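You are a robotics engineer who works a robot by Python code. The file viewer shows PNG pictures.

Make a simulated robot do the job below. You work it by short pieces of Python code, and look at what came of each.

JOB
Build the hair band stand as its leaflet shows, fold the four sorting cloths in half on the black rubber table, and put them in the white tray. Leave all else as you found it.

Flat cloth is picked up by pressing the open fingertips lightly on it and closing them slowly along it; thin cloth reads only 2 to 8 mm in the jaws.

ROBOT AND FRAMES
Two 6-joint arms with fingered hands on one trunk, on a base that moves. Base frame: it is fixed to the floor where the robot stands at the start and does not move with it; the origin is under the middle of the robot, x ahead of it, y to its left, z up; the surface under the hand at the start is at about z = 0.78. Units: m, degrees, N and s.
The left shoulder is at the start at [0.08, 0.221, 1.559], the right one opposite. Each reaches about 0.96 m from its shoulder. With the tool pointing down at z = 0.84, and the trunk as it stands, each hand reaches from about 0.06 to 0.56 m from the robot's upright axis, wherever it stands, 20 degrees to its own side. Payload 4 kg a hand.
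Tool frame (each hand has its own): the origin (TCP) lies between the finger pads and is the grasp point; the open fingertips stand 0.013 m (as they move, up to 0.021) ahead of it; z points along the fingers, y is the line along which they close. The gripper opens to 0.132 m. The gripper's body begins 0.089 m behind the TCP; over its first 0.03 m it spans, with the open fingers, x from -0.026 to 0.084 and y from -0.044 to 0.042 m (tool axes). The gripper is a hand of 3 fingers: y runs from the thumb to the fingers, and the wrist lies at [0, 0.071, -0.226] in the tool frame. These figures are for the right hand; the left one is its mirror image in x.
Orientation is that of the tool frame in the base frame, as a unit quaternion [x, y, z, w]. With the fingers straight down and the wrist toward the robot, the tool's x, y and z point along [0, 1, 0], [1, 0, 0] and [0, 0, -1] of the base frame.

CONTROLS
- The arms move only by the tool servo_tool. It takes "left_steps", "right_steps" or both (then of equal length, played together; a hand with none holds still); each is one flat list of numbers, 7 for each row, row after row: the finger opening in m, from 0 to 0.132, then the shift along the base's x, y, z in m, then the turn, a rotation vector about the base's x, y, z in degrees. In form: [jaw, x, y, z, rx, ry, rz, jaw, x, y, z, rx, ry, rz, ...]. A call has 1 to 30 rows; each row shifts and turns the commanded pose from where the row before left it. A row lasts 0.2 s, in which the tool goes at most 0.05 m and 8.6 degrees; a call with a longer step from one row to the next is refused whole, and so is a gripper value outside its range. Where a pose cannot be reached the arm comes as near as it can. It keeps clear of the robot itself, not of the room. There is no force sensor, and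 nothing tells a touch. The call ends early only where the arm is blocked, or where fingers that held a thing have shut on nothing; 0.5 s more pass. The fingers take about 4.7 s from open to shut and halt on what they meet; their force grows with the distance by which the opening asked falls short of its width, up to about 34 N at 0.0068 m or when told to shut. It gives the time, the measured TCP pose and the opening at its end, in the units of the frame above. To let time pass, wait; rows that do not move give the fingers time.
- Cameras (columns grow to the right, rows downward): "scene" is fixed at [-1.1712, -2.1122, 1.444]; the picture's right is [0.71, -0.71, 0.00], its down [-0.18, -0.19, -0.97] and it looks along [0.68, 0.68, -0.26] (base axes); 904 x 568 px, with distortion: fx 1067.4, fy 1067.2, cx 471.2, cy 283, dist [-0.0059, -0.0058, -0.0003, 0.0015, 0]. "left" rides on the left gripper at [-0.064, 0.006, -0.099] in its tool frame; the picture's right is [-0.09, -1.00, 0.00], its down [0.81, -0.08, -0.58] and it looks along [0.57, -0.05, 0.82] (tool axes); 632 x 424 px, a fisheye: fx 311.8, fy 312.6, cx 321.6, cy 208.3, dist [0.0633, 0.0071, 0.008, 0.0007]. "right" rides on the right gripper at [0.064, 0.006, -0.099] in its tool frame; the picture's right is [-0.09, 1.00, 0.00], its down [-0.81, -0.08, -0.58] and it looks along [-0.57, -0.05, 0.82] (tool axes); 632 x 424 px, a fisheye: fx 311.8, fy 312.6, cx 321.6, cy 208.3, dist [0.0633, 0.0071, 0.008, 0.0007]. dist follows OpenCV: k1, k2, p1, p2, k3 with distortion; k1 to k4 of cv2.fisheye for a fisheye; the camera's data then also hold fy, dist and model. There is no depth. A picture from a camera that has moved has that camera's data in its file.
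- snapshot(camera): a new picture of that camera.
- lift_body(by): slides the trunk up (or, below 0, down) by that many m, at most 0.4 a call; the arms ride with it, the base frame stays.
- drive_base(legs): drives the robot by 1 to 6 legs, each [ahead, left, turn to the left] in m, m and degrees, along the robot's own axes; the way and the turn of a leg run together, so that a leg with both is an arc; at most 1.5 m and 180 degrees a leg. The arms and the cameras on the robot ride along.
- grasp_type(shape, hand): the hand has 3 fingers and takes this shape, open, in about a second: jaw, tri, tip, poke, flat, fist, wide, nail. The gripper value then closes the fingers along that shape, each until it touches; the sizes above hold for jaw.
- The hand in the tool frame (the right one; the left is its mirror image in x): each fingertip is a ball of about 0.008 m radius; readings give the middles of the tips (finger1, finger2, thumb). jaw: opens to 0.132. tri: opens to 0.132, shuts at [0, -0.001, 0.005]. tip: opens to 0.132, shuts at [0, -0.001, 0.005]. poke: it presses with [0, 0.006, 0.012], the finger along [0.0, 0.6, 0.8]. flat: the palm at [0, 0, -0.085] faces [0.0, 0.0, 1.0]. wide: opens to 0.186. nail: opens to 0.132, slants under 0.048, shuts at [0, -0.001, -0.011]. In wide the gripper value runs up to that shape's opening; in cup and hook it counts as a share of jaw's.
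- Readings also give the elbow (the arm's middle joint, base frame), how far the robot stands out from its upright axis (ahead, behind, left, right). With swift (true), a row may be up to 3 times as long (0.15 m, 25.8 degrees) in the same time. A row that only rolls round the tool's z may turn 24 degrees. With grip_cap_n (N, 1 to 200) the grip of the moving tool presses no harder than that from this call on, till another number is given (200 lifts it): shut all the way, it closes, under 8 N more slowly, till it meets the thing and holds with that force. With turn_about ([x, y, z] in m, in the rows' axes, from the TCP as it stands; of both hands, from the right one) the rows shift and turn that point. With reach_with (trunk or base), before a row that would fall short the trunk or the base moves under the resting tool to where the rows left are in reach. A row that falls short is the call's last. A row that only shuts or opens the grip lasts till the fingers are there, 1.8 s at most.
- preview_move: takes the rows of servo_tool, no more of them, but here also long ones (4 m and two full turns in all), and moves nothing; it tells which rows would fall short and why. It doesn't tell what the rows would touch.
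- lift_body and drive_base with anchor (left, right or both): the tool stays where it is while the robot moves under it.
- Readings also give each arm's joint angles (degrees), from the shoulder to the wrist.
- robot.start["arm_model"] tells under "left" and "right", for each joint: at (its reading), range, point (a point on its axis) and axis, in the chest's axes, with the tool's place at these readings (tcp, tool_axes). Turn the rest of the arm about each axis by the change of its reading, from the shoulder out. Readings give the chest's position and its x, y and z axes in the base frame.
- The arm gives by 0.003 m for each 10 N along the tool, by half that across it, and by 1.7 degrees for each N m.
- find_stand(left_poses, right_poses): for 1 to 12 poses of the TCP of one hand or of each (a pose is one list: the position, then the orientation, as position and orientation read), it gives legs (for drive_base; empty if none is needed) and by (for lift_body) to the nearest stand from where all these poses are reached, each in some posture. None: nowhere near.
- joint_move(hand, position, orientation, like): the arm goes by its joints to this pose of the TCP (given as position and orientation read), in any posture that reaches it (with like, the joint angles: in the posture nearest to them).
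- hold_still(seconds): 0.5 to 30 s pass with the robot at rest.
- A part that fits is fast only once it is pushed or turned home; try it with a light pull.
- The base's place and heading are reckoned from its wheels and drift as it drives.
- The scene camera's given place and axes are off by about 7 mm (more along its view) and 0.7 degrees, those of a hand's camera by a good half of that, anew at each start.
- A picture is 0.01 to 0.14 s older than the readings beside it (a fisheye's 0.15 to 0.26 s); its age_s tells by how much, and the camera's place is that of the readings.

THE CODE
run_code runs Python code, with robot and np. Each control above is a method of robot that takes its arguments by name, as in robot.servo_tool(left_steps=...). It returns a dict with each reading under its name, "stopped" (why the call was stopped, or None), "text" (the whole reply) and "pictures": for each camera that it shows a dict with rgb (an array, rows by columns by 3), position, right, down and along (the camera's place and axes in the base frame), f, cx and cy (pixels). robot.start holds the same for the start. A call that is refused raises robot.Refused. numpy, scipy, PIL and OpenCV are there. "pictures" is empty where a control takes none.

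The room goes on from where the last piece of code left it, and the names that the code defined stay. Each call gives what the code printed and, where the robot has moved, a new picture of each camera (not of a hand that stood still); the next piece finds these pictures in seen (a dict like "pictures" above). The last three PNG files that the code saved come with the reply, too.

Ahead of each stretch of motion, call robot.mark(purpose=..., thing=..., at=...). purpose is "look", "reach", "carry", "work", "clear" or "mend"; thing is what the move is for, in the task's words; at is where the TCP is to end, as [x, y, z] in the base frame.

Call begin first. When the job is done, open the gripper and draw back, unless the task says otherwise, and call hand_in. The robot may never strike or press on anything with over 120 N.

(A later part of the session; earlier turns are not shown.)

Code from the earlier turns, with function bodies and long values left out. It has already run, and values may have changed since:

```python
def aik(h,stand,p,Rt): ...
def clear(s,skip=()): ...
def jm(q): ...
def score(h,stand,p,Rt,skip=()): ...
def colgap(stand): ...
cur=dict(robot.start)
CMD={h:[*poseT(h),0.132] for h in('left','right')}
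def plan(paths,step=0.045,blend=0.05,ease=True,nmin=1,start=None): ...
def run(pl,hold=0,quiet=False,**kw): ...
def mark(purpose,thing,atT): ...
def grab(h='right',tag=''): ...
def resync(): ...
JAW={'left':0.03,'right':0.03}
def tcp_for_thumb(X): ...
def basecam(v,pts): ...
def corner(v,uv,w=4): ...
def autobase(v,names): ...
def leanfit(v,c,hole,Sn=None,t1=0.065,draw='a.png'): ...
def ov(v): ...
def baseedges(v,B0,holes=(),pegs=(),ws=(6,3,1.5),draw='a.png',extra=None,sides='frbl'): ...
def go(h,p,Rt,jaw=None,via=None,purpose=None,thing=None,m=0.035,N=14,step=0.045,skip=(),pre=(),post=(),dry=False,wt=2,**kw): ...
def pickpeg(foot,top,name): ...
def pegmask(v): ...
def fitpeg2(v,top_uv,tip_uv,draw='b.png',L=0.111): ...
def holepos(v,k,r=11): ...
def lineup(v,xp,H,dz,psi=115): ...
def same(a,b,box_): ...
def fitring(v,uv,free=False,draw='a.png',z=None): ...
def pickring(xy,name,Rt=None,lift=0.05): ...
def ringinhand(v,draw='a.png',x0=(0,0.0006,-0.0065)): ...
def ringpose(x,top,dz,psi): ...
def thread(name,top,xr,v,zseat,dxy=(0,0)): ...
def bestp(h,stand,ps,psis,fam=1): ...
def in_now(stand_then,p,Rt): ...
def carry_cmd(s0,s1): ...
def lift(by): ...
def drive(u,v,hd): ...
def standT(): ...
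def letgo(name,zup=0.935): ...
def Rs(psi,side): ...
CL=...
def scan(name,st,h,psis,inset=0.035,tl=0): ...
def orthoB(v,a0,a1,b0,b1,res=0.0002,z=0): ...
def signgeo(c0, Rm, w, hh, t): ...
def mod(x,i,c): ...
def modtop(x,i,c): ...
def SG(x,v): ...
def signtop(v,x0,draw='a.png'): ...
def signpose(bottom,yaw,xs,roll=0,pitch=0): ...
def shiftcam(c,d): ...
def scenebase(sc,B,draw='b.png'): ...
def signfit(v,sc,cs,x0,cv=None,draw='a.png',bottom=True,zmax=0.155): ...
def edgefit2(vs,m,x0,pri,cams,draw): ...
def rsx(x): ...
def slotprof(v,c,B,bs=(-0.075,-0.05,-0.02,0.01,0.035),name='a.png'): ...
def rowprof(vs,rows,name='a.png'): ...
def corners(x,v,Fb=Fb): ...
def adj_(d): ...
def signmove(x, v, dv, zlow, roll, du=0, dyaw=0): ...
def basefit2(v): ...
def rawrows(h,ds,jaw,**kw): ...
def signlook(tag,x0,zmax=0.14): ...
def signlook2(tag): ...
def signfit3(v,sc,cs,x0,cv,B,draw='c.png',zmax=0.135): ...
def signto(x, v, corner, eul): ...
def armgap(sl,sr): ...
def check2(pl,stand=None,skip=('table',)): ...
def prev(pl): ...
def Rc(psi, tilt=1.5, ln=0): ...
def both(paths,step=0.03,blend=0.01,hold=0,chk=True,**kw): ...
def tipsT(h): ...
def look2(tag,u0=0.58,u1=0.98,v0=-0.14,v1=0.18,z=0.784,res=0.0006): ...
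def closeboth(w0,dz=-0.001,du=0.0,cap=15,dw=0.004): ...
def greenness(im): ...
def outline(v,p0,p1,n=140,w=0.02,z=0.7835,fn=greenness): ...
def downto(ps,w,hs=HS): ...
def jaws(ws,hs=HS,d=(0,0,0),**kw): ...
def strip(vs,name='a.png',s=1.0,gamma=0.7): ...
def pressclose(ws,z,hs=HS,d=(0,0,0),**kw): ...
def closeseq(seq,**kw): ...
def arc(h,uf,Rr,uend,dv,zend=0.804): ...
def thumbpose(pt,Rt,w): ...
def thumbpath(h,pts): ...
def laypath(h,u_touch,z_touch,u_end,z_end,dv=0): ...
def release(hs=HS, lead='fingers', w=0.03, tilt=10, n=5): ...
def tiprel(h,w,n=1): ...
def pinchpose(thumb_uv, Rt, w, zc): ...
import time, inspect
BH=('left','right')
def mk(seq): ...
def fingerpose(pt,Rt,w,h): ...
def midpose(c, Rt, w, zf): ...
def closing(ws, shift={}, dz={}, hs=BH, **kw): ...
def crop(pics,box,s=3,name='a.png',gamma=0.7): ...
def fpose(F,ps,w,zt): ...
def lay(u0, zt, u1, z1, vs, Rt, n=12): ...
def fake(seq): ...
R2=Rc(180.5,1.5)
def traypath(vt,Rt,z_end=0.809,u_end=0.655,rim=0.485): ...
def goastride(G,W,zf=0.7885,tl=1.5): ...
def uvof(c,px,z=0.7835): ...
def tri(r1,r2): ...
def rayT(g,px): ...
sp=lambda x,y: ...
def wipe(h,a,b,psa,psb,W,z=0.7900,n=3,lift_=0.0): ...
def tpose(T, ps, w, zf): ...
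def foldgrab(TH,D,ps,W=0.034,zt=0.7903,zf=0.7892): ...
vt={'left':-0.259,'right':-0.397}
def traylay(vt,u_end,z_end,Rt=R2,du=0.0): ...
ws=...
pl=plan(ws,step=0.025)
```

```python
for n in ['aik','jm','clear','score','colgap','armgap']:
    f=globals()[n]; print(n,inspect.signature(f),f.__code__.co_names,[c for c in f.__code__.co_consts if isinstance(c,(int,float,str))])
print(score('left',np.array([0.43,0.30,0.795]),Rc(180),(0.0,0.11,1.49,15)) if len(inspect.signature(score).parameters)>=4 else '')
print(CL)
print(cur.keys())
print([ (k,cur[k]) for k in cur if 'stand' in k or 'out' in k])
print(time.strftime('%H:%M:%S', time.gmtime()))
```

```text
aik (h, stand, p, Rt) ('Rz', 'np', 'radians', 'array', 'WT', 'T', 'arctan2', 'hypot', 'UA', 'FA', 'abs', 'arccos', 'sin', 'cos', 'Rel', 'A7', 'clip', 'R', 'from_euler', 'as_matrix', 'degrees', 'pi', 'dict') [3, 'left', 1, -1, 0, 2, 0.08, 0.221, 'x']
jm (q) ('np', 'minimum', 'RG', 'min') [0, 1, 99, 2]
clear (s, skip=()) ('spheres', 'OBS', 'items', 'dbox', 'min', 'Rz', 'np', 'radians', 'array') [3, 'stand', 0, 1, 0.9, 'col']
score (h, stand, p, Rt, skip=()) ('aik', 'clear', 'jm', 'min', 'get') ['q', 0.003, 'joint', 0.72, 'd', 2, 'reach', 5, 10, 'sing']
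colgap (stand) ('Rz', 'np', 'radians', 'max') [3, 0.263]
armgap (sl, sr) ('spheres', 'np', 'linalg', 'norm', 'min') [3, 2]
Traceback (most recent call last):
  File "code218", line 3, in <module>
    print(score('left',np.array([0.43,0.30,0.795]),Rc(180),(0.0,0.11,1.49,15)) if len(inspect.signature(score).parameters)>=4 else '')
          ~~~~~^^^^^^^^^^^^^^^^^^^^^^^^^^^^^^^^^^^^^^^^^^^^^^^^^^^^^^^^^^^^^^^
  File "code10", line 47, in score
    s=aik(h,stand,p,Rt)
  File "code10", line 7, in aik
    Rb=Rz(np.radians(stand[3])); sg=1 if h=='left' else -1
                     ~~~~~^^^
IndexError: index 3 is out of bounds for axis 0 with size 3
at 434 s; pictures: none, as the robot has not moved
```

```python
print(CL)
print([ (k,cur[k]) for k in cur if 'stand' in k or 'out' in k or 'base' in k])
s=aik('left',(0.0,0.11,1.49,15),np.array([0.43,0.30,0.795]),Rc(180)); print(type(s), s if s is None else {k:(np.round(v,3) if k in('q','d') else '') for k,v in s.items()} if isinstance(s,dict) else len(s))
print(score('left',(0.0,0.11,1.49,15),np.array([0.43,0.30,0.795]),Rc(180),skip=('table',)))
```

```text
{'beige': (0.29, 0.578, 0.135, 0.345), 'blue': (0.612, 0.893, 0.17, 0.375), 'green': (0.62, 0.896, -0.085, 0.125), 'pink': (0.293, 0.57, -0.12, 0.08)}
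[('stands out', [0.55, 0.29, 0.32, 0.32]), ("left joints allow a turn about the tool's z of", [10.0, -50.0]), ("right joints allow a turn about the tool's z of", [50.0, -10.0])]
<class 'dict'> {'q': array([-22.304,  -3.44 ,   0.   ,  84.429,  -6.599, -43.188, 169.429]), 'S': '', 'E': '', 'W': '', 'Ru': '', 'Rf': '', 'Rt': '', 'p': '', 'd': np.float64(0.582), 'h': '', 'stand': ''}
(np.float64(0.007714063204342779), {'q': array([-22.3037,  -3.4404,   0.    ,  84.4295,  -6.5988, -43.1882, 169.4286]), 'S': array([0.0201, 0.3442, 1.49  ]), 'E': array([0.0356, 0.3422, 1.1139]), 'W': array([0.3647, 0.3   , 1.0228]), 'Ru': array([[-0.0595,  0.1271,  0.9901],
       [ 0.0076,  0.9919, -0.1269],
       [-0.9982,  0.    , -0.06  ]]), 'Rf': array([[ 0.9796,  0.1271,  0.1554],
       [-0.1256,  0.9919, -0.0199],
       [-0.1566,  0.    ,  0.9877]]), 'Rt': array([[-0.    , -0.9997, -0.0262],
       [-1.    ,  0.    ,  0.    ],
       [ 0.    ,  0.0262, -0.9997]]), 'p': array([0.43 , 0.3  , 0.795]), 'd': np.float64(0.5822664543923782), 'h': 'left', 'stand': (0.0, 0.11, 1.49, 15)}, 'joint')
at 434 s; pictures: none, as the robot has not moved
```

```python
def marg(h,st,p,Rt,jaw=None):
    s=aik(h,st,np.array(p),Rt)
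    if s is None: return None
    c=clear(s,skip=('table',))
    return jm(s['q']),c,s
print(marg('left',(0.0,0.11,1.49,15),[0.43,0.30,0.795],Rc(180))[:2])
def scanst(pL,pR,us,psl,psr):
    res=[]
    for u in us:
      for v in (0.06,0.085,0.105):
        for z in (1.40,1.45,1.49,1.53):
          for hd in (0,10,20,30):
            st=(u,v,z,hd)
            if colgap(st)<0.04: continue
            a=marg('left',st,pL,Rc(psl)); b=marg('right',st,pR,Rc(psr))
            if a is None or b is None: continue
            ca=min(a[1].values()); cb=min(b[1].values())
            res.append((min(a[0],b[0],ca*300,cb*300,(0.70-max(a[2]['d'],b[2]['d']))*300),st,round(a[0],1),round(b[0],1),round(ca,3),min(a[1],key=a[1].get),round(cb,3),min(b[1],key=b[1].get),round(armgap(a[2],b[2]),3)))
    res.sort(key=lambda r:-r[0]); return res
JAW if 'JAW' in globals() else None
for name,pL,pR,us in (('beige',[0.43,0.30,0.795],[0.43,0.162,0.795],(-0.08,-0.03,0.03,0.08)),('blue',[0.75,0.34,0.795],[0.75,0.205,0.795],(0.15,0.2,0.24))):
    for psl in (180,187):
        r=scanst(pL,pR,us,psl,180); print(name,psl)
        for x in r[:5]: print('  ',x)
        for hd in (0,10,20):
            rr=[x for x in r if x[1][3]==hd]
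            if rr: print('   hd',hd,rr[0])
```

```text
(np.float64(2.571354401447593), {'leaflet': np.float64(0.7801392664374593), 'lsup': np.float64(0.8813937258329447), 'wall': np.float64(0.5052707411689562), 'lwall': np.float64(0.028318188402159987), 'tray': np.float64(0.48571117596960217), 'holder': np.float64(0.8124404502441578), 'base': np.float64(0.7399746448316366), 'bp3': np.float64(0.9466054767153644), 'bp2': np.float64(0.8716620595061279), 'bp1': np.float64(0.7981501186079387), 'r1': np.float64(0.7752874864526355), 'r2': np.float64(0.8495551884337754), 'r3': np.float64(0.9247943073977781), 'sign2': np.float64(0.837896502477744), 'col': np.float64(0.09855291213037884)})
beige 180
   (np.float64(6.156413803968064), (0.08, 0.105, 1.53, 10), np.float64(6.2), np.float64(57.6), np.float64(0.024), 'lwall', np.float64(0.085), 'col', np.float64(0.044))
   (np.float64(5.084177796046276), (0.08, 0.105, 1.53, 20), np.float64(5.1), np.float64(53.4), np.float64(0.026), 'lwall', np.float64(0.082), 'col', np.float64(0.044))
   (np.float64(4.592019834680144), (0.08, 0.105, 1.49, 10), np.float64(4.6), np.float64(52.0), np.float64(0.022), 'lwall', np.float64(0.085), 'col', np.float64(0.044))
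   (np.float64(4.470009858790263), (0.08, 0.105, 1.53, 0), np.float64(4.5), np.float64(53.4), np.float64(0.031), 'lwall', np.float64(0.087), 'col', np.float64(0.044))
   (np.float64(3.6255500918439907), (0.08, 0.105, 1.49, 20), np.float64(3.6), np.float64(50.6), np.float64(0.024), 'lwall', np.float64(0.084), 'col', np.float64(0.044))
   hd 0 (np.float64(4.470009858790263), (0.08, 0.105, 1.53, 0), np.float64(4.5), np.float64(53.4), np.float64(0.031), 'lwall', np.float64(0.087), 'col', np.float64(0.044))
   hd 10 (np.float64(6.156413803968064), (0.08, 0.105, 1.53, 10), np.float64(6.2), np.float64(57.6), np.float64(0.024), 'lwall', np.float64(0.085), 'col', np.float64(0.044))
   hd 20 (np.float64(5.084177796046276), (0.08, 0.105, 1.53, 20), np.float64(5.1), np.float64(53.4), np.float64(0.026), 'lwall', np.float64(0.082), 'col', np.float64(0.044))
beige 187
   (np.float64(12.93115710829909), (0.08, 0.085, 1.53, 10), np.float64(12.9), np.float64(56.4), np.float64(0.047), 'lwall', np.float64(0.086), 'col', np.float64(0.036))
   (np.float64(12.690994022244183), (-0.08, 0.105, 1.53, 10), np.float64(14.2), np.float64(49.0), np.float64(0.044), 'lwall', np.float64(0.129), 'col', np.float64(0.036))
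   (np.float64(12.452518273178882), (-0.03, 0.105, 1.53, 0), np.float64(13.2), np.float64(52.3), np.float64(0.044), 'lwall', np.float64(0.125), 'col', np.float64(0.036))
   (np.float64(12.434874686207602), (0.03, 0.105, 1.53, 30), np.float64(14.4), np.float64(51.5), np.float64(0.041), 'lwall', np.float64(0.067), 'col', np.float64(0.036))
   (np.float64(12.387937194981134), (0.08, 0.085, 1.53, 20), np.float64(12.4), np.float64(54.6), np.float64(0.047), 'lwall', np.float64(0.083), 'col', np.float64(0.036))
   hd 0 (np.float64(12.452518273178882), (-0.03, 0.105, 1.53, 0), np.float64(13.2), np.float64(52.3), np.float64(0.044), 'lwall', np.float64(0.125), 'col', np.float64(0.036))
   hd 10 (np.float64(12.93115710829909), (0.08, 0.085, 1.53, 10), np.float64(12.9), np.float64(56.4), np.float64(0.047), 'lwall', np.float64(0.086), 'col', np.float64(0.036))
   hd 20 (np.float64(12.387937194981134), (0.08, 0.085, 1.53, 20), np.float64(12.4), np.float64(54.6), np.float64(0.047), 'lwall', np.float64(0.083), 'col', np.float64(0.036))
blue 180
   (np.float64(4.014150272551376), (0.24, 0.06, 1.45, 0), np.float64(4.0), np.float64(50.3), np.float64(0.023), 'lwall', np.float64(0.13), 'col', np.float64(0.041))
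   (np.float64(2.746390424885192), (0.24, 0.06, 1.4, 0), np.float64(2.7), np.float64(44.5), np.float64(0.023), 'lwall', np.float64(0.129), 'col', np.float64(0.041))
   (np.float64(2.1164949658798378), (0.24, 0.06, 1.49, 10), np.float64(2.1), np.float64(53.9), np.float64(0.023), 'lwall', np.float64(0.132), 'col', np.float64(0.041))
   (np.float64(2.0927963374158254), (0.2, 0.06, 1.45, 0), np.float64(3.0), np.float64(42.0), np.float64(0.023), 'lwall', np.float64(0.136), 'col', np.float64(0.041))
   (np.float64(1.8066708065610442), (0.2, 0.06, 1.4, 0), np.float64(1.8), np.float64(43.3), np.float64(0.023), 'lwall', np.float64(0.134), 'col', np.float64(0.041))
   hd 0 (np.float64(4.014150272551376), (0.24, 0.06, 1.45, 0), np.float64(4.0), np.float64(50.3), np.float64(0.023), 'lwall', np.float64(0.13), 'col', np.float64(0.041))
   hd 10 (np.float64(2.1164949658798378), (0.24, 0.06, 1.49, 10), np.float64(2.1), np.float64(53.9), np.float64(0.023), 'lwall', np.float64(0.132), 'col', np.float64(0.041))
   hd 20 (np.float64(0.6751454041895499), (0.2, 0.06, 1.49, 20), np.float64(0.7), np.float64(51.6), np.float64(0.023), 'lwall', np.float64(0.135), 'col', np.float64(0.041))
blue 187
   (np.float64(4.962534273969283), (0.24, 0.105, 1.53, 10), np.float64(5.0), np.float64(50.8), np.float64(0.024), 'lwall', np.float64(0.131), 'col', np.float64(0.033))
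   (np.float64(4.912472498163567), (0.2, 0.105, 1.49, 20), np.float64(4.9), np.float64(45.7), np.float64(0.024), 'lwall', np.float64(0.131), 'col', np.float64(0.033))
   (np.float64(4.210895849071676), (0.15, 0.105, 1.45, 20), np.float64(4.2), np.float64(38.4), np.float64(0.024), 'lwall', np.float64(0.138), 'col', np.float64(0.033))
   (np.float64(3.5749958991535493), (0.2, 0.105, 1.49, 10), np.float64(3.6), np.float64(47.3), np.float64(0.024), 'lwall', np.float64(0.135), 'col', np.float64(0.033))
   (np.float64(3.3537727311960452), (0.2, 0.105, 1.45, 30), np.float64(3.4), np.float64(39.9), np.float64(0.024), 'lwall', np.float64(0.123), 'col', np.float64(0.033))
   hd 0 (np.float64(1.0430819886202647), (0.2, 0.105, 1.49, 0), np.float64(1.1), np.float64(39.9), np.float64(0.024), 'lwall', np.float64(0.137), 'col', np.float64(0.033))
   hd 10 (np.float64(4.962534273969283), (0.24, 0.105, 1.53, 10), np.float64(5.0), np.float64(50.8), np.float64(0.024), 'lwall', np.float64(0.131), 'col', np.float64(0.033))
   hd 20 (np.float64(4.912472498163567), (0.2, 0.105, 1.49, 20), np.float64(4.9), np.float64(45.7), np.float64(0.024), 'lwall', np.float64(0.131), 'col', np.float64(0.033))
at 434 s; pictures: none, as the robot has not moved
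```

```python
for st in [(-0.03,0.09,1.49,0),(-0.03,0.09,1.49,8),(0.0,0.085,1.49,8),(-0.03,0.07,1.49,8)]:
    for psl in (186,190):
        a=marg('left',st,[0.415,0.30,0.795],Rc(psl)); b=marg('right',st,[0.415,0.162,0.795],Rc(180))
        print(st,psl,round(a[0],1),round(a[1]['lwall'],3),round(a[1]['col'],3),round(b[0],1),round(b[1]['col'],3),round(armgap(a[2],b[2]),3))
st=(-0.02,0.085,1.49,5)
s={'left':[(np.array(p),Rc(ps),0.0) for p,ps in [((0.45,0.19,0.93),182),((0.43,0.26,0.88),187),((0.415,0.30,0.83),188),((0.415,0.30,0.795),188),((0.44,0.28,0.88),187),((0.50,0.22,0.95),184),((0.45,0.21,0.90),183),((0.335,0.21,0.80),183),((0.30,0.19,0.975),183)]],
   'right':[(np.array(p),Rc(ps),0.0) for p,ps in [((0.45,0.05,0.93),182),((0.43,0.12,0.88),181),((0.415,0.162,0.83),180),((0.415,0.162,0.795),180),((0.44,0.142,0.88),181),((0.50,0.082,0.95),183),((0.45,0.072,0.90),183),((0.335,0.072,0.80),183),((0.30,0.052,0.975),183)]]}
check2(fake(s),stand=st)
```

```text
(-0.03, 0.09, 1.49, 0) 186 5.6 0.058 0.07 49.6 0.123 0.037
(-0.03, 0.09, 1.49, 0) 190 12.4 0.057 0.071 49.6 0.123 0.033
(-0.03, 0.09, 1.49, 8) 186 7.3 0.05 0.092 50.6 0.112 0.037
(-0.03, 0.09, 1.49, 8) 190 13.9 0.051 0.093 50.6 0.112 0.033
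(0.0, 0.085, 1.49, 8) 186 6.6 0.053 0.072 54.1 0.099 0.037
(0.0, 0.085, 1.49, 8) 190 13.4 0.053 0.073 54.1 0.099 0.033
(-0.03, 0.07, 1.49, 8) 186 2.4 0.064 0.093 52.9 0.119 0.037
(-0.03, 0.07, 1.49, 8) 190 9.1 0.065 0.093 52.9 0.119 0.033
left 8 rows; lwall 0.005@8 col 0.072@2 joint 7.702@2 sing 43.826@3 | max dq 32.0 end [-38. -22.   0. 131. -22. -77. 145.]
right 8 rows; col 0.084@7 joint 16.722@8 sing 55.315@7 | max dq 34.0 end [-44. -21.   0. 130. -27. -81. 137.]
arm gap 0.035@2
at 434 s; pictures: none, as the robot has not moved
```

```python
for st in [(-0.02,0.085,1.49,5),(-0.05,0.09,1.49,5),(-0.05,0.09,1.49,0)]:
  print(st)
  for p,ps in [((0.45,0.16,0.93),185),((0.50,0.16,0.95),184),((0.335,0.16,0.80),184),((0.31,0.16,0.80),184),((0.34,0.16,0.975),184),((0.34,0.12,0.975),184),((0.34,0.12,0.80),184),((0.415,0.30,0.795),188),((0.43,0.27,0.88),188)]:
    a=marg('left',st,p,Rc(ps)); b=marg('right',st,np.array(p)-[0,0.138,0],Rc(min(ps,184)))
    print('  ',p,ps,round(a[0],1),round(a[1]['lwall'],3),round(a[1]['col'],3),round(b[0],1),round(b[1]['col'],3),round(armgap(a[2],b[2]),3))
```

```text
(-0.02, 0.085, 1.49, 5)
   (0.45, 0.16, 0.93) 185 22.7 0.076 0.108 14.5 0.088 0.043
   (0.5, 0.16, 0.95) 184 18.2 0.091 0.126 10.6 0.121 0.044
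   (0.335, 0.16, 0.8) 184 42.0 0.032 0.082 37.1 0.079 0.044
   (0.31, 0.16, 0.8) 184 45.7 0.019 0.09 42.1 0.092 0.044
   (0.34, 0.16, 0.975) 184 22.6 0.034 0.081 17.7 0.078 0.044
   (0.34, 0.12, 0.975) 184 25.9 0.047 0.084 15.2 0.069 0.044
   (0.34, 0.12, 0.8) 184 47.6 0.047 0.084 26.5 0.067 0.044
   (0.415, 0.3, 0.795) 188 9.1 0.057 0.078 47.1 0.111 0.039
   (0.43, 0.27, 0.88) 188 11.8 0.056 0.081 34.2 0.103 0.039
(-0.05, 0.09, 1.49, 5)
   (0.45, 0.16, 0.93) 185 21.9 0.082 0.123 11.7 0.106 0.043
   (0.5, 0.16, 0.95) 184 17.8 0.095 0.13 8.5 0.126 0.044
   (0.335, 0.16, 0.8) 184 39.0 0.043 0.08 30.9 0.07 0.044
   (0.31, 0.16, 0.8) 184 42.2 0.031 0.082 35.1 0.076 0.044
   (0.34, 0.16, 0.975) 184 25.4 0.045 0.081 18.9 0.069 0.044
   (0.34, 0.12, 0.975) 184 29.8 0.058 0.086 11.6 0.058 0.044
   (0.34, 0.12, 0.8) 184 44.8 0.058 0.086 20.4 0.058 0.044
   (0.415, 0.3, 0.795) 188 9.8 0.054 0.1 43.8 0.124 0.039
   (0.43, 0.27, 0.88) 188 11.9 0.056 0.102 31.0 0.118 0.039
(-0.05, 0.09, 1.49, 0)
   (0.45, 0.16, 0.93) 185 22.0 0.08 0.118 11.8 0.117 0.043
   (0.5, 0.16, 0.95) 184 17.7 0.095 0.128 8.8 0.128 0.044
   (0.335, 0.16, 0.8) 184 40.4 0.038 0.076 29.8 0.075 0.044
   (0.31, 0.16, 0.8) 184 43.9 0.025 0.08 33.5 0.079 0.044
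   (0.34, 0.16, 0.975) 184 23.7 0.04 0.076 18.1 0.075 0.044
   (0.34, 0.12, 0.975) 184 27.0 0.053 0.082 11.4 0.066 0.044
   (0.34, 0.12, 0.8) 184 46.1 0.052 0.082 20.0 0.066 0.044
   (0.415, 0.3, 0.795) 188 8.6 0.059 0.086 43.3 0.124 0.039
   (0.43, 0.27, 0.88) 188 11.3 0.059 0.089 30.5 0.123 0.039
at 434 s; pictures: none, as the robot has not moved
```

```python
mark('reach','beige sorting cloth',[0.44,0.17,0.93])
drive(-0.04,0.083,3); resync()
for h in BH: CMD[h][2]=0.05
print(standT(),[np.round(CMD[h][0],4) for h in BH])
E0=look2('e0',0.24,0.63,0.08,0.44,0.7835)
```

```text
drive None [-0.0375  0.0815  1.4897  2.6   ]
right at [0.4459 0.0344 0.9299] psi -176.5 err mm [ 0.9 -1.7 -0.1] deg [-0.16  0.19  0.34] jaw 0.0491 q [-24.3, -1.7, 0.0, 105.5, -15.4, -68.5, -155.5] chest z 1.4897
left at [0.4392 0.1726 0.9297] psi -176.5 err mm [ 0.7 -1.3 -0.3] deg [ 0.13 -0.    0.33] jaw 0.0492 q [-24.6, -1.8, 0.0, 105.5, -16.8, -68.9, -153.5] chest z 1.4897
(-0.037541230717315605, 0.08149483994071807, 1.4897, 2.599999999999998) [array([0.4392, 0.1726, 0.9297]), array([0.4459, 0.0344, 0.9299])]
at 437 s; pictures: scene, right, left, a.png
```

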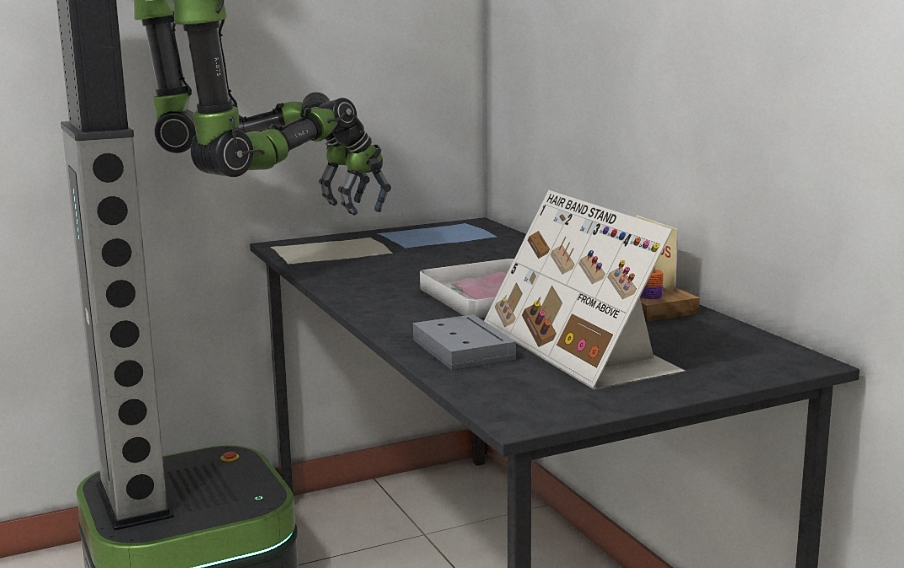

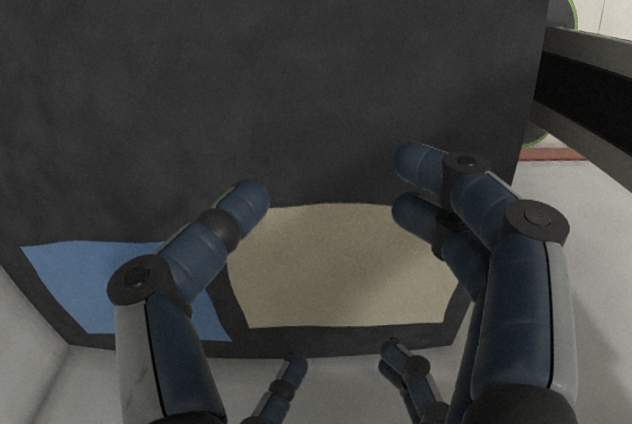

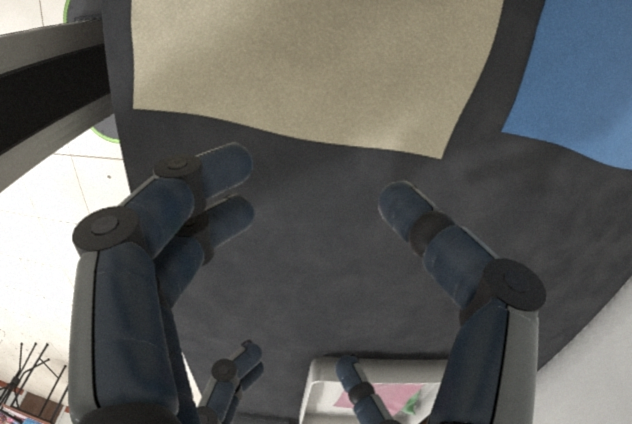

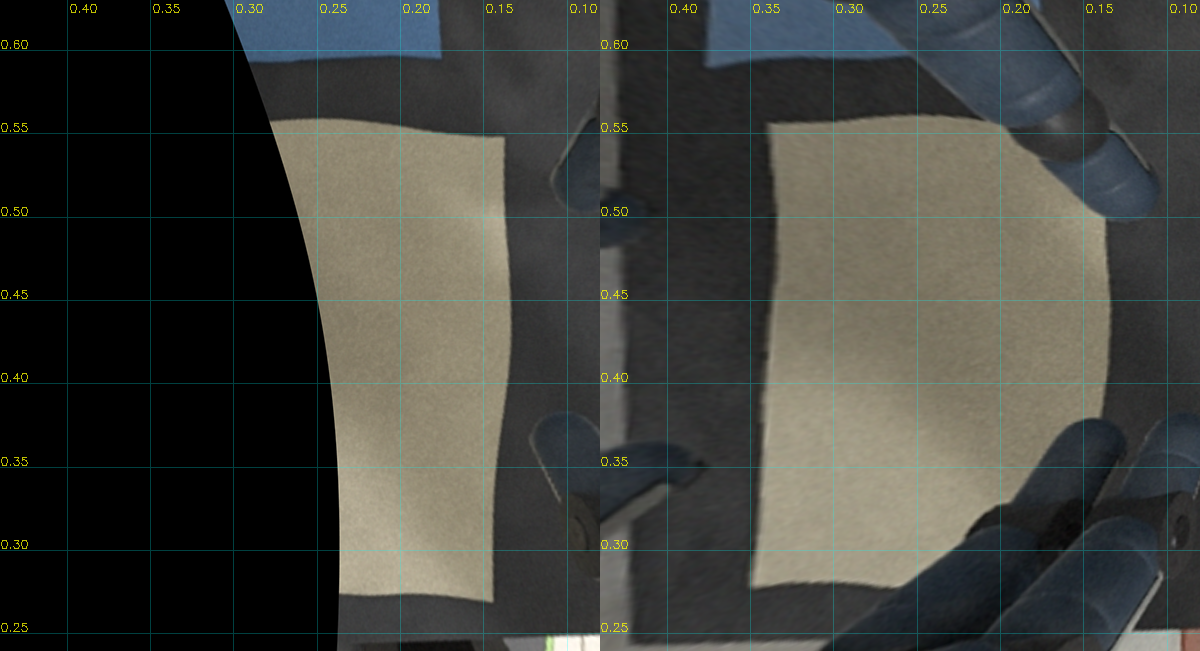

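```python
W=0.05
G={'left':((0.403,0.303),187),'right':((0.3955,0.165),180)}
hov={h:[(midpose(G[h][0],Rc(G[h][1],2.2),W,0.7885)+[0,0,0.05],Rc(G[h][1],2.2),W)] for h in BH}
pl=plan({h:[((CMD[h][0]+hov[h][0][0])/2+[0,0.012,0.012],Rc(186.5 if h=='left' else 182),W)]+hov[h] for h in BH},step=0.035)
check2(pl); prev(pl)
mark('reach','beige sorting cloth',hov['left'][0][0]-[0,0,0.05])
run(pl,hold=1)
E1=look2('e1',0.24,0.60,0.10,0.39,0.7835)
```

```text
left 7 rows; lwall 0.061@7 col 0.069@7 joint 3.397@7 sing 52.003@7 | max dq 4.0 end [ -5. -11.   0. 100.  -7. -52. 169.]
right 7 rows; joint 16.348@0 sing 63.809@7 | max dq 6.0 end [-44.   5.   0.  83. -30. -64. 125.]
arm gap 0.037@7
left at [0.4026 0.3024 0.8421] psi -172.8 err mm [-0.1 -0.6  0.1] deg [-0.02  0.16  0.2 ] jaw 0.0493 q [-4.5, -10.8, 0.0, 100.0, -7.0, -52.0, -168.4] chest z 1.4897
right at [0.3954 0.1646 0.8416] psi 179.9 err mm [ 0.2 -0.4 -0.4] deg [-0.   -0.23 -0.06] jaw 0.0491 q [-44.5, 4.8, 0.0, 83.3, -30.3, -63.6, -125.0] chest z 1.4897
at 439 s; pictures: scene, right, left, a.png
```

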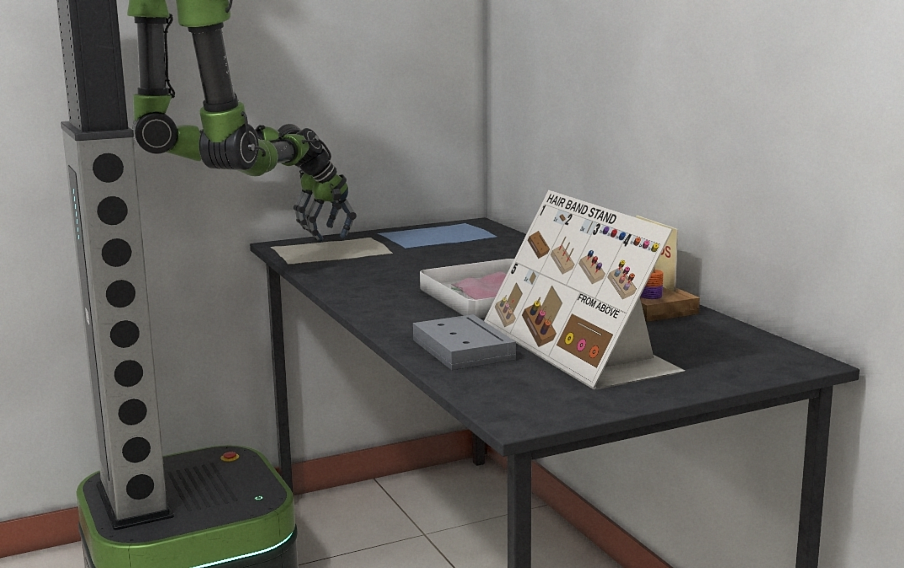

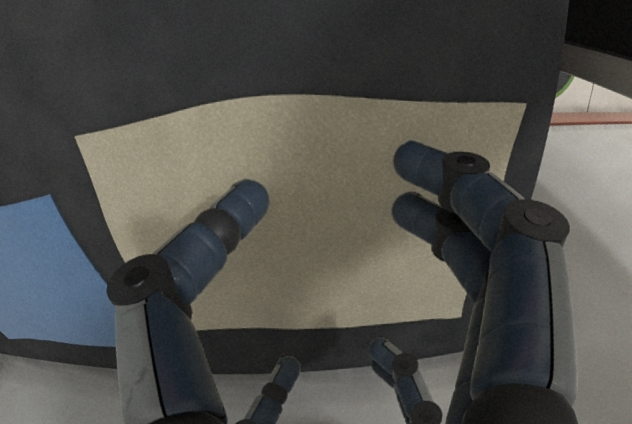

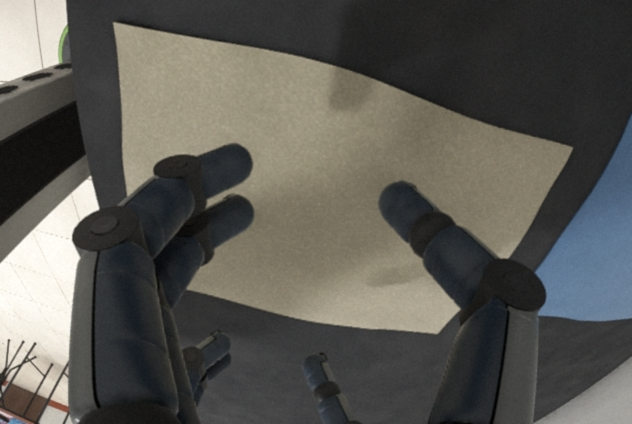

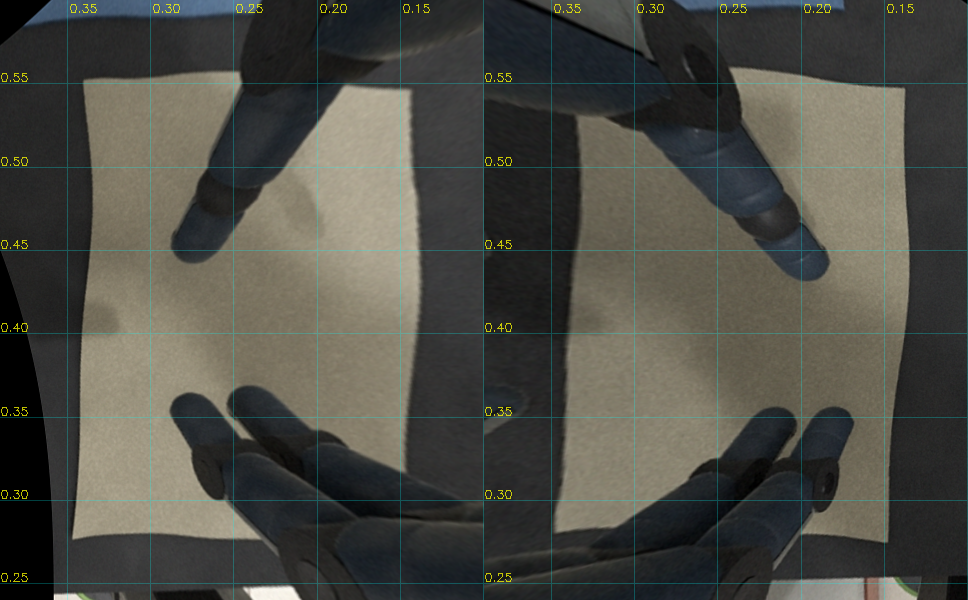

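```python
G={'left':((0.4025,0.304),187.5),'right':((0.3975,0.167),180)}
seq={}
for h in BH:
    Rt=Rc(G[h][1],2.2); p0=midpose(G[h][0],Rt,W,0.7887)
    seq[h]=[(p0+[0,0,z],Rt,W) for z in (0.03,0.014,0.006,0.002,0,0)]
run(mk(seq))
closing([0.046,0.042,0.038,0.034,0.034,0.034])
E2=look2('e2',0.24,0.60,0.10,0.39,0.7835)
```

```text
left at [0.4032 0.3036 0.7953] psi -172.8 err mm [ 1.  -0.4  3.1] deg [ 0.09 -0.31 -0.3 ] jaw 0.049 q [-4.4, -9.4, 0.0, 90.5, -8.2, -43.6, -167.0] chest z 1.49
right at [0.3978 0.1671 0.7953] psi 179.9 err mm [0.7 0.1 3.1] deg [ 0.21 -0.52 -0.07] jaw 0.049 q [-44.5, 7.1, 0.0, 72.4, -33.1, -56.1, -119.6] chest z 1.49
[('left', 0.0336, [[0.3768, 0.3123, 0.7915], [0.3802, 0.289, 0.7909], [0.429, 0.3069, 0.7909]]), ('right', 0.0334, [[0.3698, 0.1545, 0.789], [0.3713, 0.179, 0.7908], [0.4208, 0.1664, 0.7905]])]
at 444 s; pictures: scene, right, left, a.png
```

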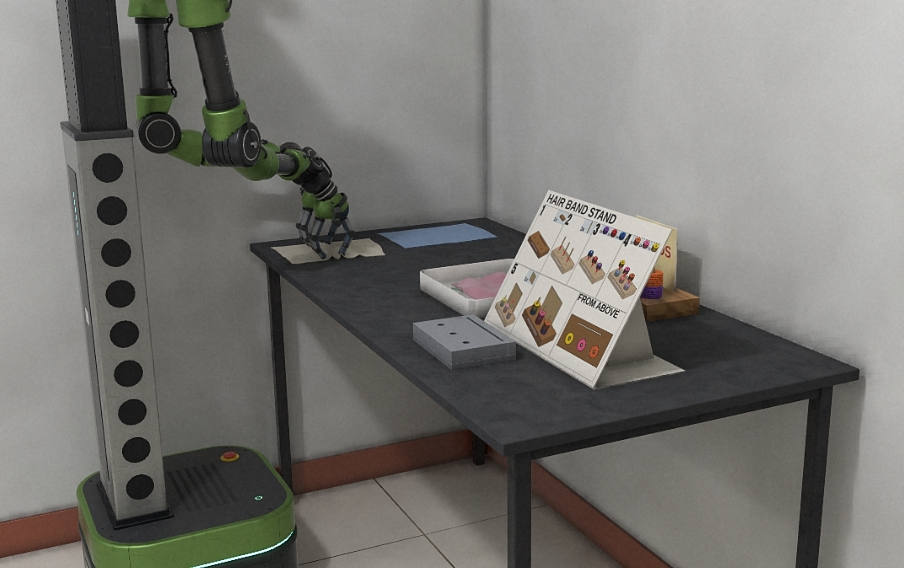

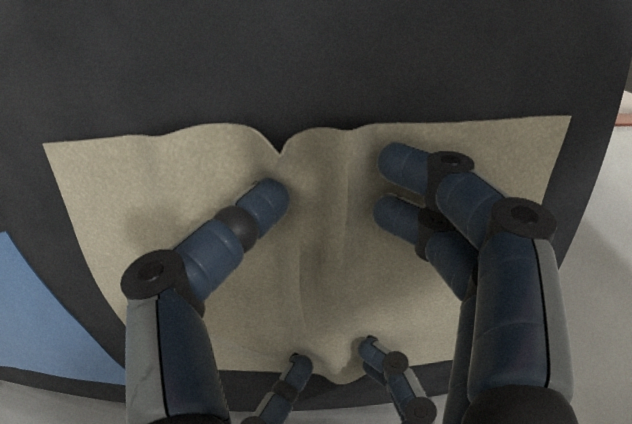

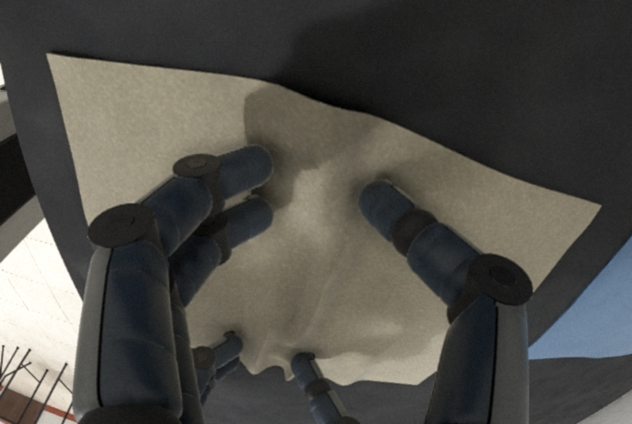

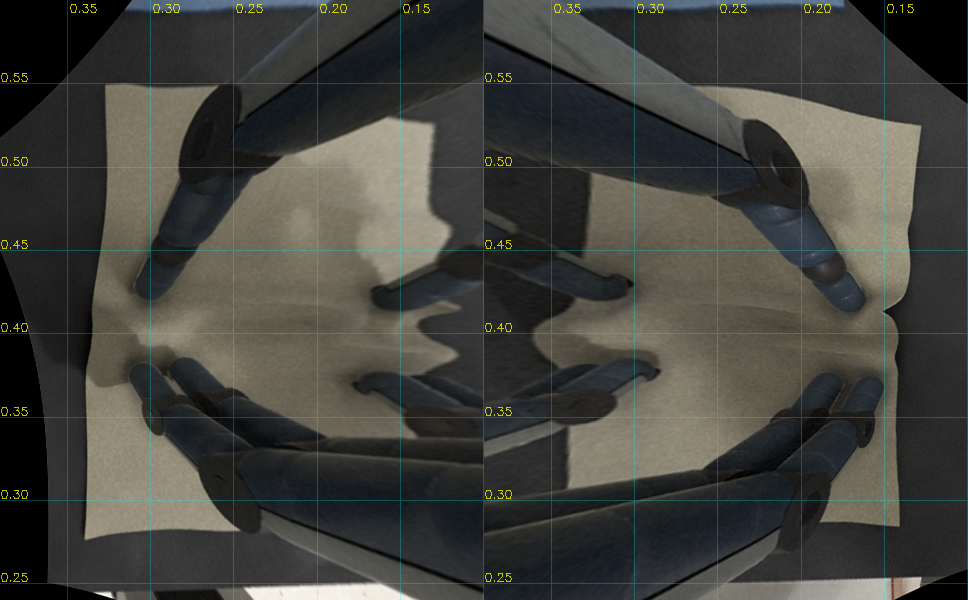

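```python
closing([0.030,0.026,0.022,0.018,0.0145,0.0145,0.0145],shift={'left':-1,'right':-0.6})
E3=look2('e3',0.24,0.60,0.10,0.39,0.7835)
crop([E3[0]['rgb'],E3[1]['rgb']],(200,80,470,260),3,'b.png')
```

```text
[('left', 0.0094, [[0.4006, 0.3157, 0.7899], [0.4041, 0.2916, 0.7894], [0.421, 0.3057, 0.7912]]), ('right', 0.0079, [[0.3939, 0.1543, 0.7902], [0.3942, 0.1787, 0.7897], [0.4124, 0.1664, 0.7913]])]
at 446 s; pictures: scene, right, left, a.png, b.png
```

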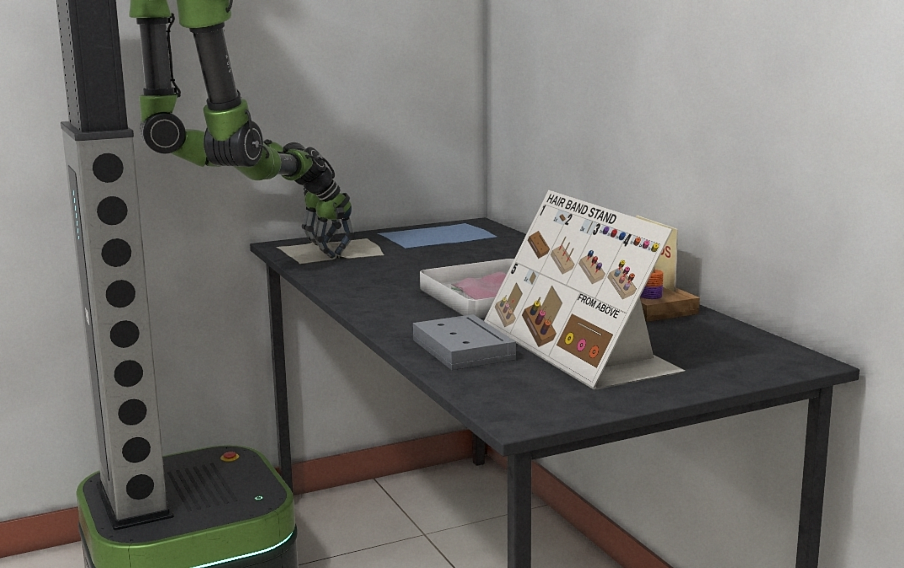

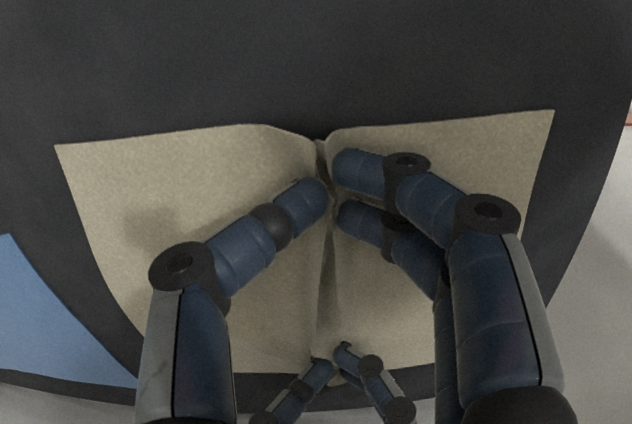

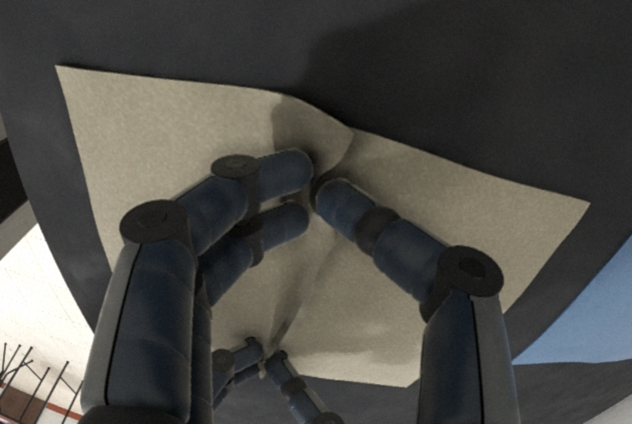

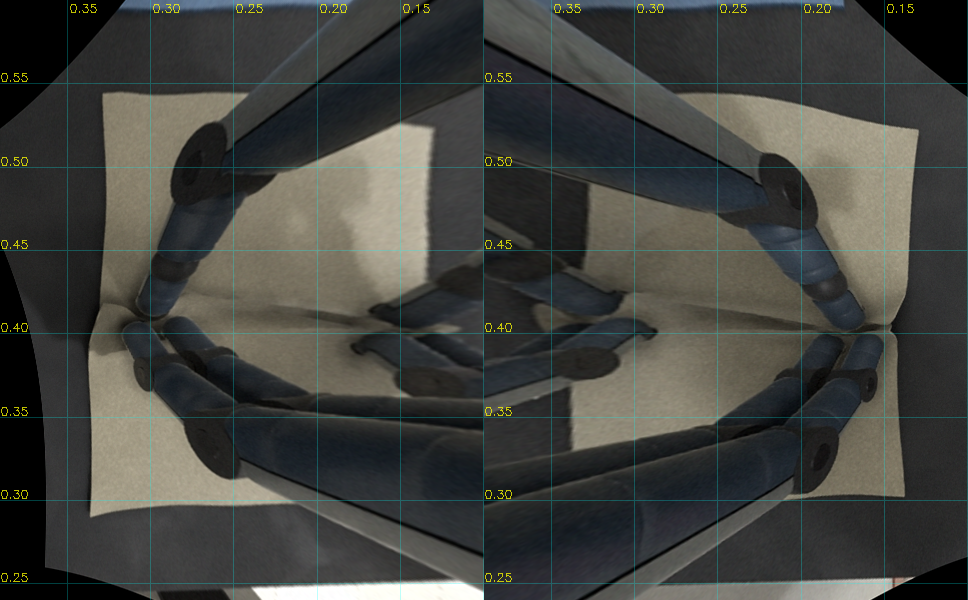

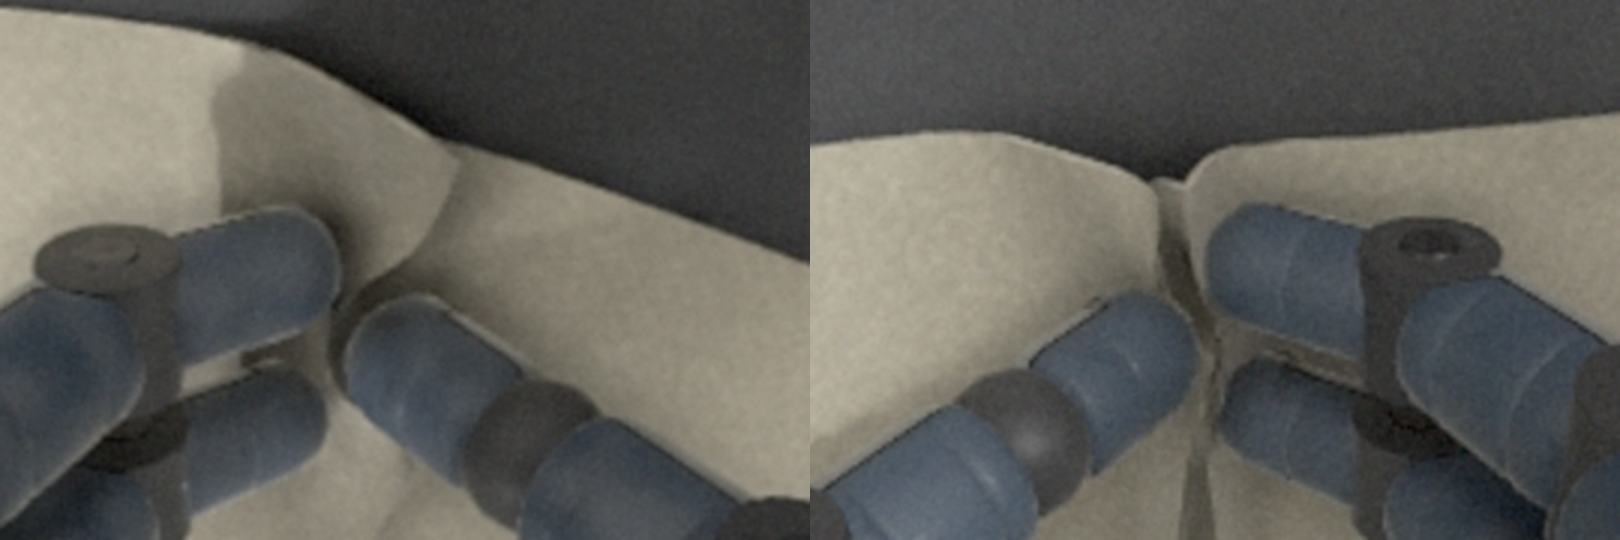

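```python
print([round(cur[h+'_gripper_width'],4) for h in BH])
run(mk({h:[(CMD[h][0]+[0,0,0.001],CMD[h][1],0.0)]*2 for h in BH}),quiet=True)
print([cur[h+'_gripper_width'] for h in BH])
vs={'left':0.158,'right':0.020}; R4=Rc(182.5)
pl=plan({'left':[(CMD['left'][0]+[0.003,-0.003,0.03],Rc(188.5),0.0),(np.array([0.44,0.265,0.90]),Rc(188),0.0),(np.array([0.47,0.20,0.945]),Rc(185),0.0),(np.array([0.495,vs['left'],0.948]),R4,0.0)],
         'right':[(CMD['right'][0]+[0.003,-0.003,0.03],Rc(181),0.0),(np.array([0.436,0.127,0.90]),Rc(182),0.0),(np.array([0.468,0.062,0.945]),Rc(182),0.0),(np.array([0.495,vs['right'],0.948]),R4,0.0)]},step=0.022)
check2(pl); prev(pl)
mark('work','beige sorting cloth',[0.495,0.158,0.948])
run(pl,hold=2)
GS=grab('scene','h3')
crop([GS['rgb']],(320,160,420,280),7,'a.png',gamma=0.9)
```

```text
[0.0094, 0.0079]
[0.0064, 0.0053]
left 13 rows; lwall 0.059@0 col 0.080@2 joint 4.898@0 sing 43.984@0 | max dq 3.0 end [-23.   7.   0.  98. -15. -70. 156.]
right 13 rows; joint 12.106@13 reach 0.094@0 sing 55.732@0 | max dq 4.0 end [-19.   5.   0. 101. -13. -70. 160.]
arm gap 0.036@2
left at [0.4956 0.1567 0.9481] psi -177.5 err mm [ 0.6 -1.3  0.1] deg [ 0.24  0.18 -0.02] jaw 0.0059 q [-23.5, 7.3, 0.0, 98.1, -15.4, -70.1, -156.1] chest z 1.4897
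right at [0.4954 0.0192 0.9479] psi -177.6 err mm [ 0.4 -0.8 -0.1] deg [ 0.24 -0.23 -0.12] jaw 0.005 q [-19.5, 4.3, 0.0, 101.7, -12.9, -69.3, -159.6] chest z 1.4897
at 450 s; pictures: scene, right, left, a.png
```

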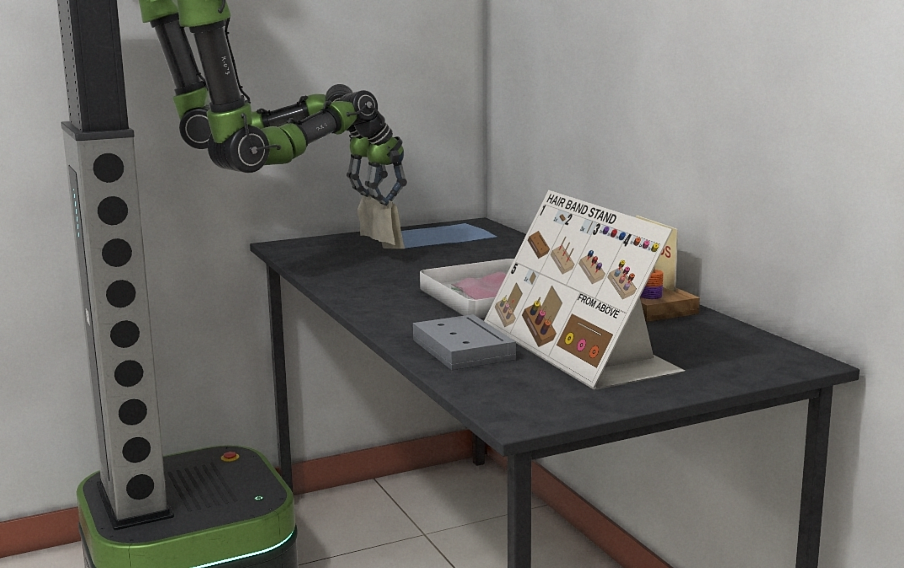

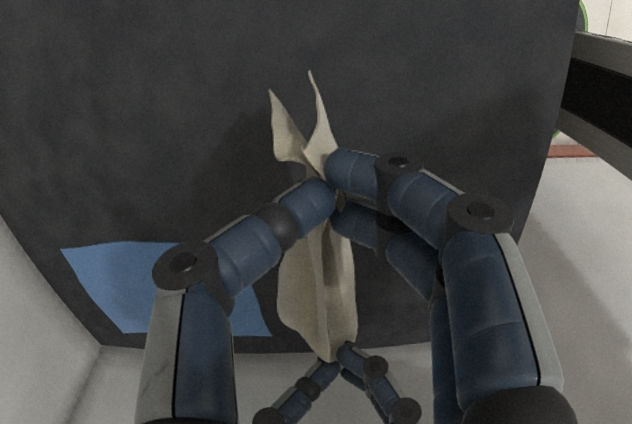

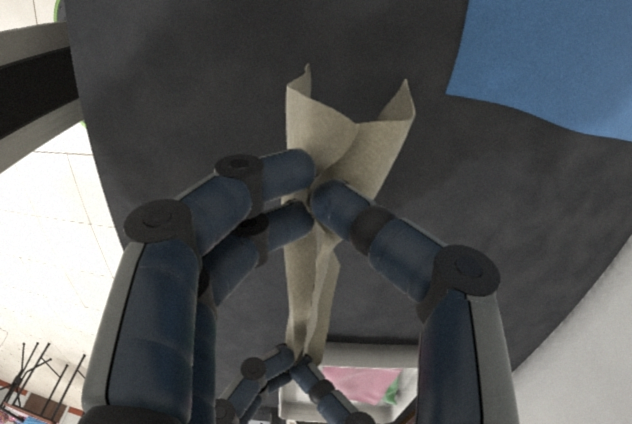

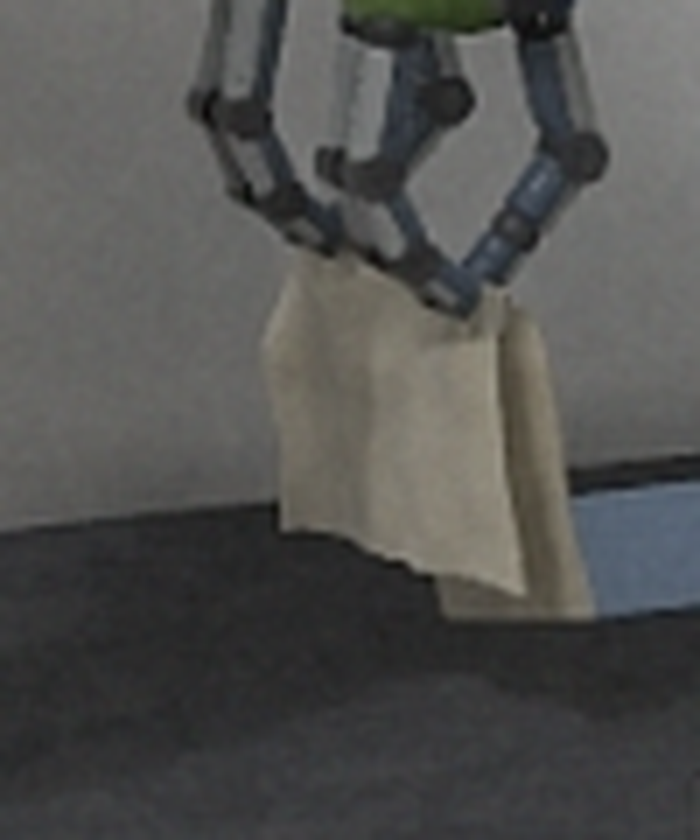

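```python
pts=[(0.49,0.928),(0.468,0.903),(0.405,0.85),(0.358,0.813),(0.328,0.802)]
pl=plan({h:[(np.array([u,vs[h],z]),R4,0.0) for u,z in pts] for h in BH},step=0.02); check2(pl); prev(pl)
mark('work','beige sorting cloth',[0.328,0.158,0.802])
run(pl,hold=1)
mark('clear','beige sorting cloth',[0.325,0.158,0.85])
run(release(lead='fingers',w=0.026,tilt=8))
ws={h:[(CMD[h][0]+[-0.005,0,0.015],CMD[h][1],0.026),(CMD[h][0]+[-0.003,0,0.035],Rc(182.5,4),0.03),(np.array([0.325,vs[h],0.855]),R4,0.034)] for h in BH}
pl=plan(ws,step=0.02); check2(pl)
run(pl,hold=2)
E4=look2('e4',0.24,0.52,-0.05,0.23,0.785)
```

```text
left 13 rows; lwall 0.038@13 col 0.077@11 joint 15.843@0 sing 52.160@13 | max dq 3.0 end [-36. -15.   0.  96. -27. -52. 133.]
right 13 rows; col 0.073@10 joint 12.276@0 sing 51.002@13 | max dq 3.0 end [-34. -17.   0.  98. -26. -51. 135.]
arm gap 0.044@4
left at [0.328  0.157  0.8022] psi -177.5 err mm [ 0.  -1.   0.2] deg [ 0.34  0.12 -0.03] jaw 0.0059 q [-35.9, -14.5, 0.0, 96.1, -27.5, -52.4, -133.0] chest z 1.4897
right at [0.3285 0.0191 0.8024] psi -177.7 err mm [ 0.5 -0.9  0.4] deg [ 0.08 -0.26 -0.18] jaw 0.005 q [-33.5, -16.9, 0.0, 98.0, -26.7, -50.5, -134.7] chest z 1.4897
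left at [0.3153 0.1564 0.8053] psi -177.5 err mm [ 0.5 -1.  -0.1] deg [ 0.07 -0.23 -0.  ] jaw 0.0251 q [-33.7, -12.7, 0.0, 96.3, -19.3, -58.8, -140.0] chest z 1.4897
right at [0.3151 0.0187 0.8054] psi -177.6 err mm [ 0.3 -0.7  0. ] deg [ 0.21 -0.2  -0.18] jaw 0.0233 q [-31.3, -14.9, 0.0, 98.2, -18.3, -57.7, -142.1] chest z 1.4897
left 5 rows; lwall 0.031@4 col 0.076@1 joint 31.273@1 sing 59.018@0 | max dq 4.0 end [-36. -16.   0. 107. -25. -60. 138.]
right 5 rows; col 0.074@0 joint 29.507@1 sing 58.175@0 | max dq 3.0 end [-34. -19.   0. 108. -24. -59. 139.]
arm gap 0.044@5
left at [0.3251 0.1574 0.8546] psi -177.5 err mm [ 0.1 -0.6 -0.4] deg [ 0.05 -0.1  -0.02] jaw 0.0316 q [-36.2, -16.5, 0.0, 106.6, -25.2, -59.8, -137.1] chest z 1.4897
right at [0.3248 0.0191 0.8558] psi -177.7 err mm [-0.2 -0.9  0.8] deg [ 0.3  -0.14 -0.18] jaw 0.0307 q [-33.8, -18.9, 0.0, 108.7, -24.0, -58.5, -139.0] chest z 1.4897
at 457 s; pictures: scene, right, left, a.png
```

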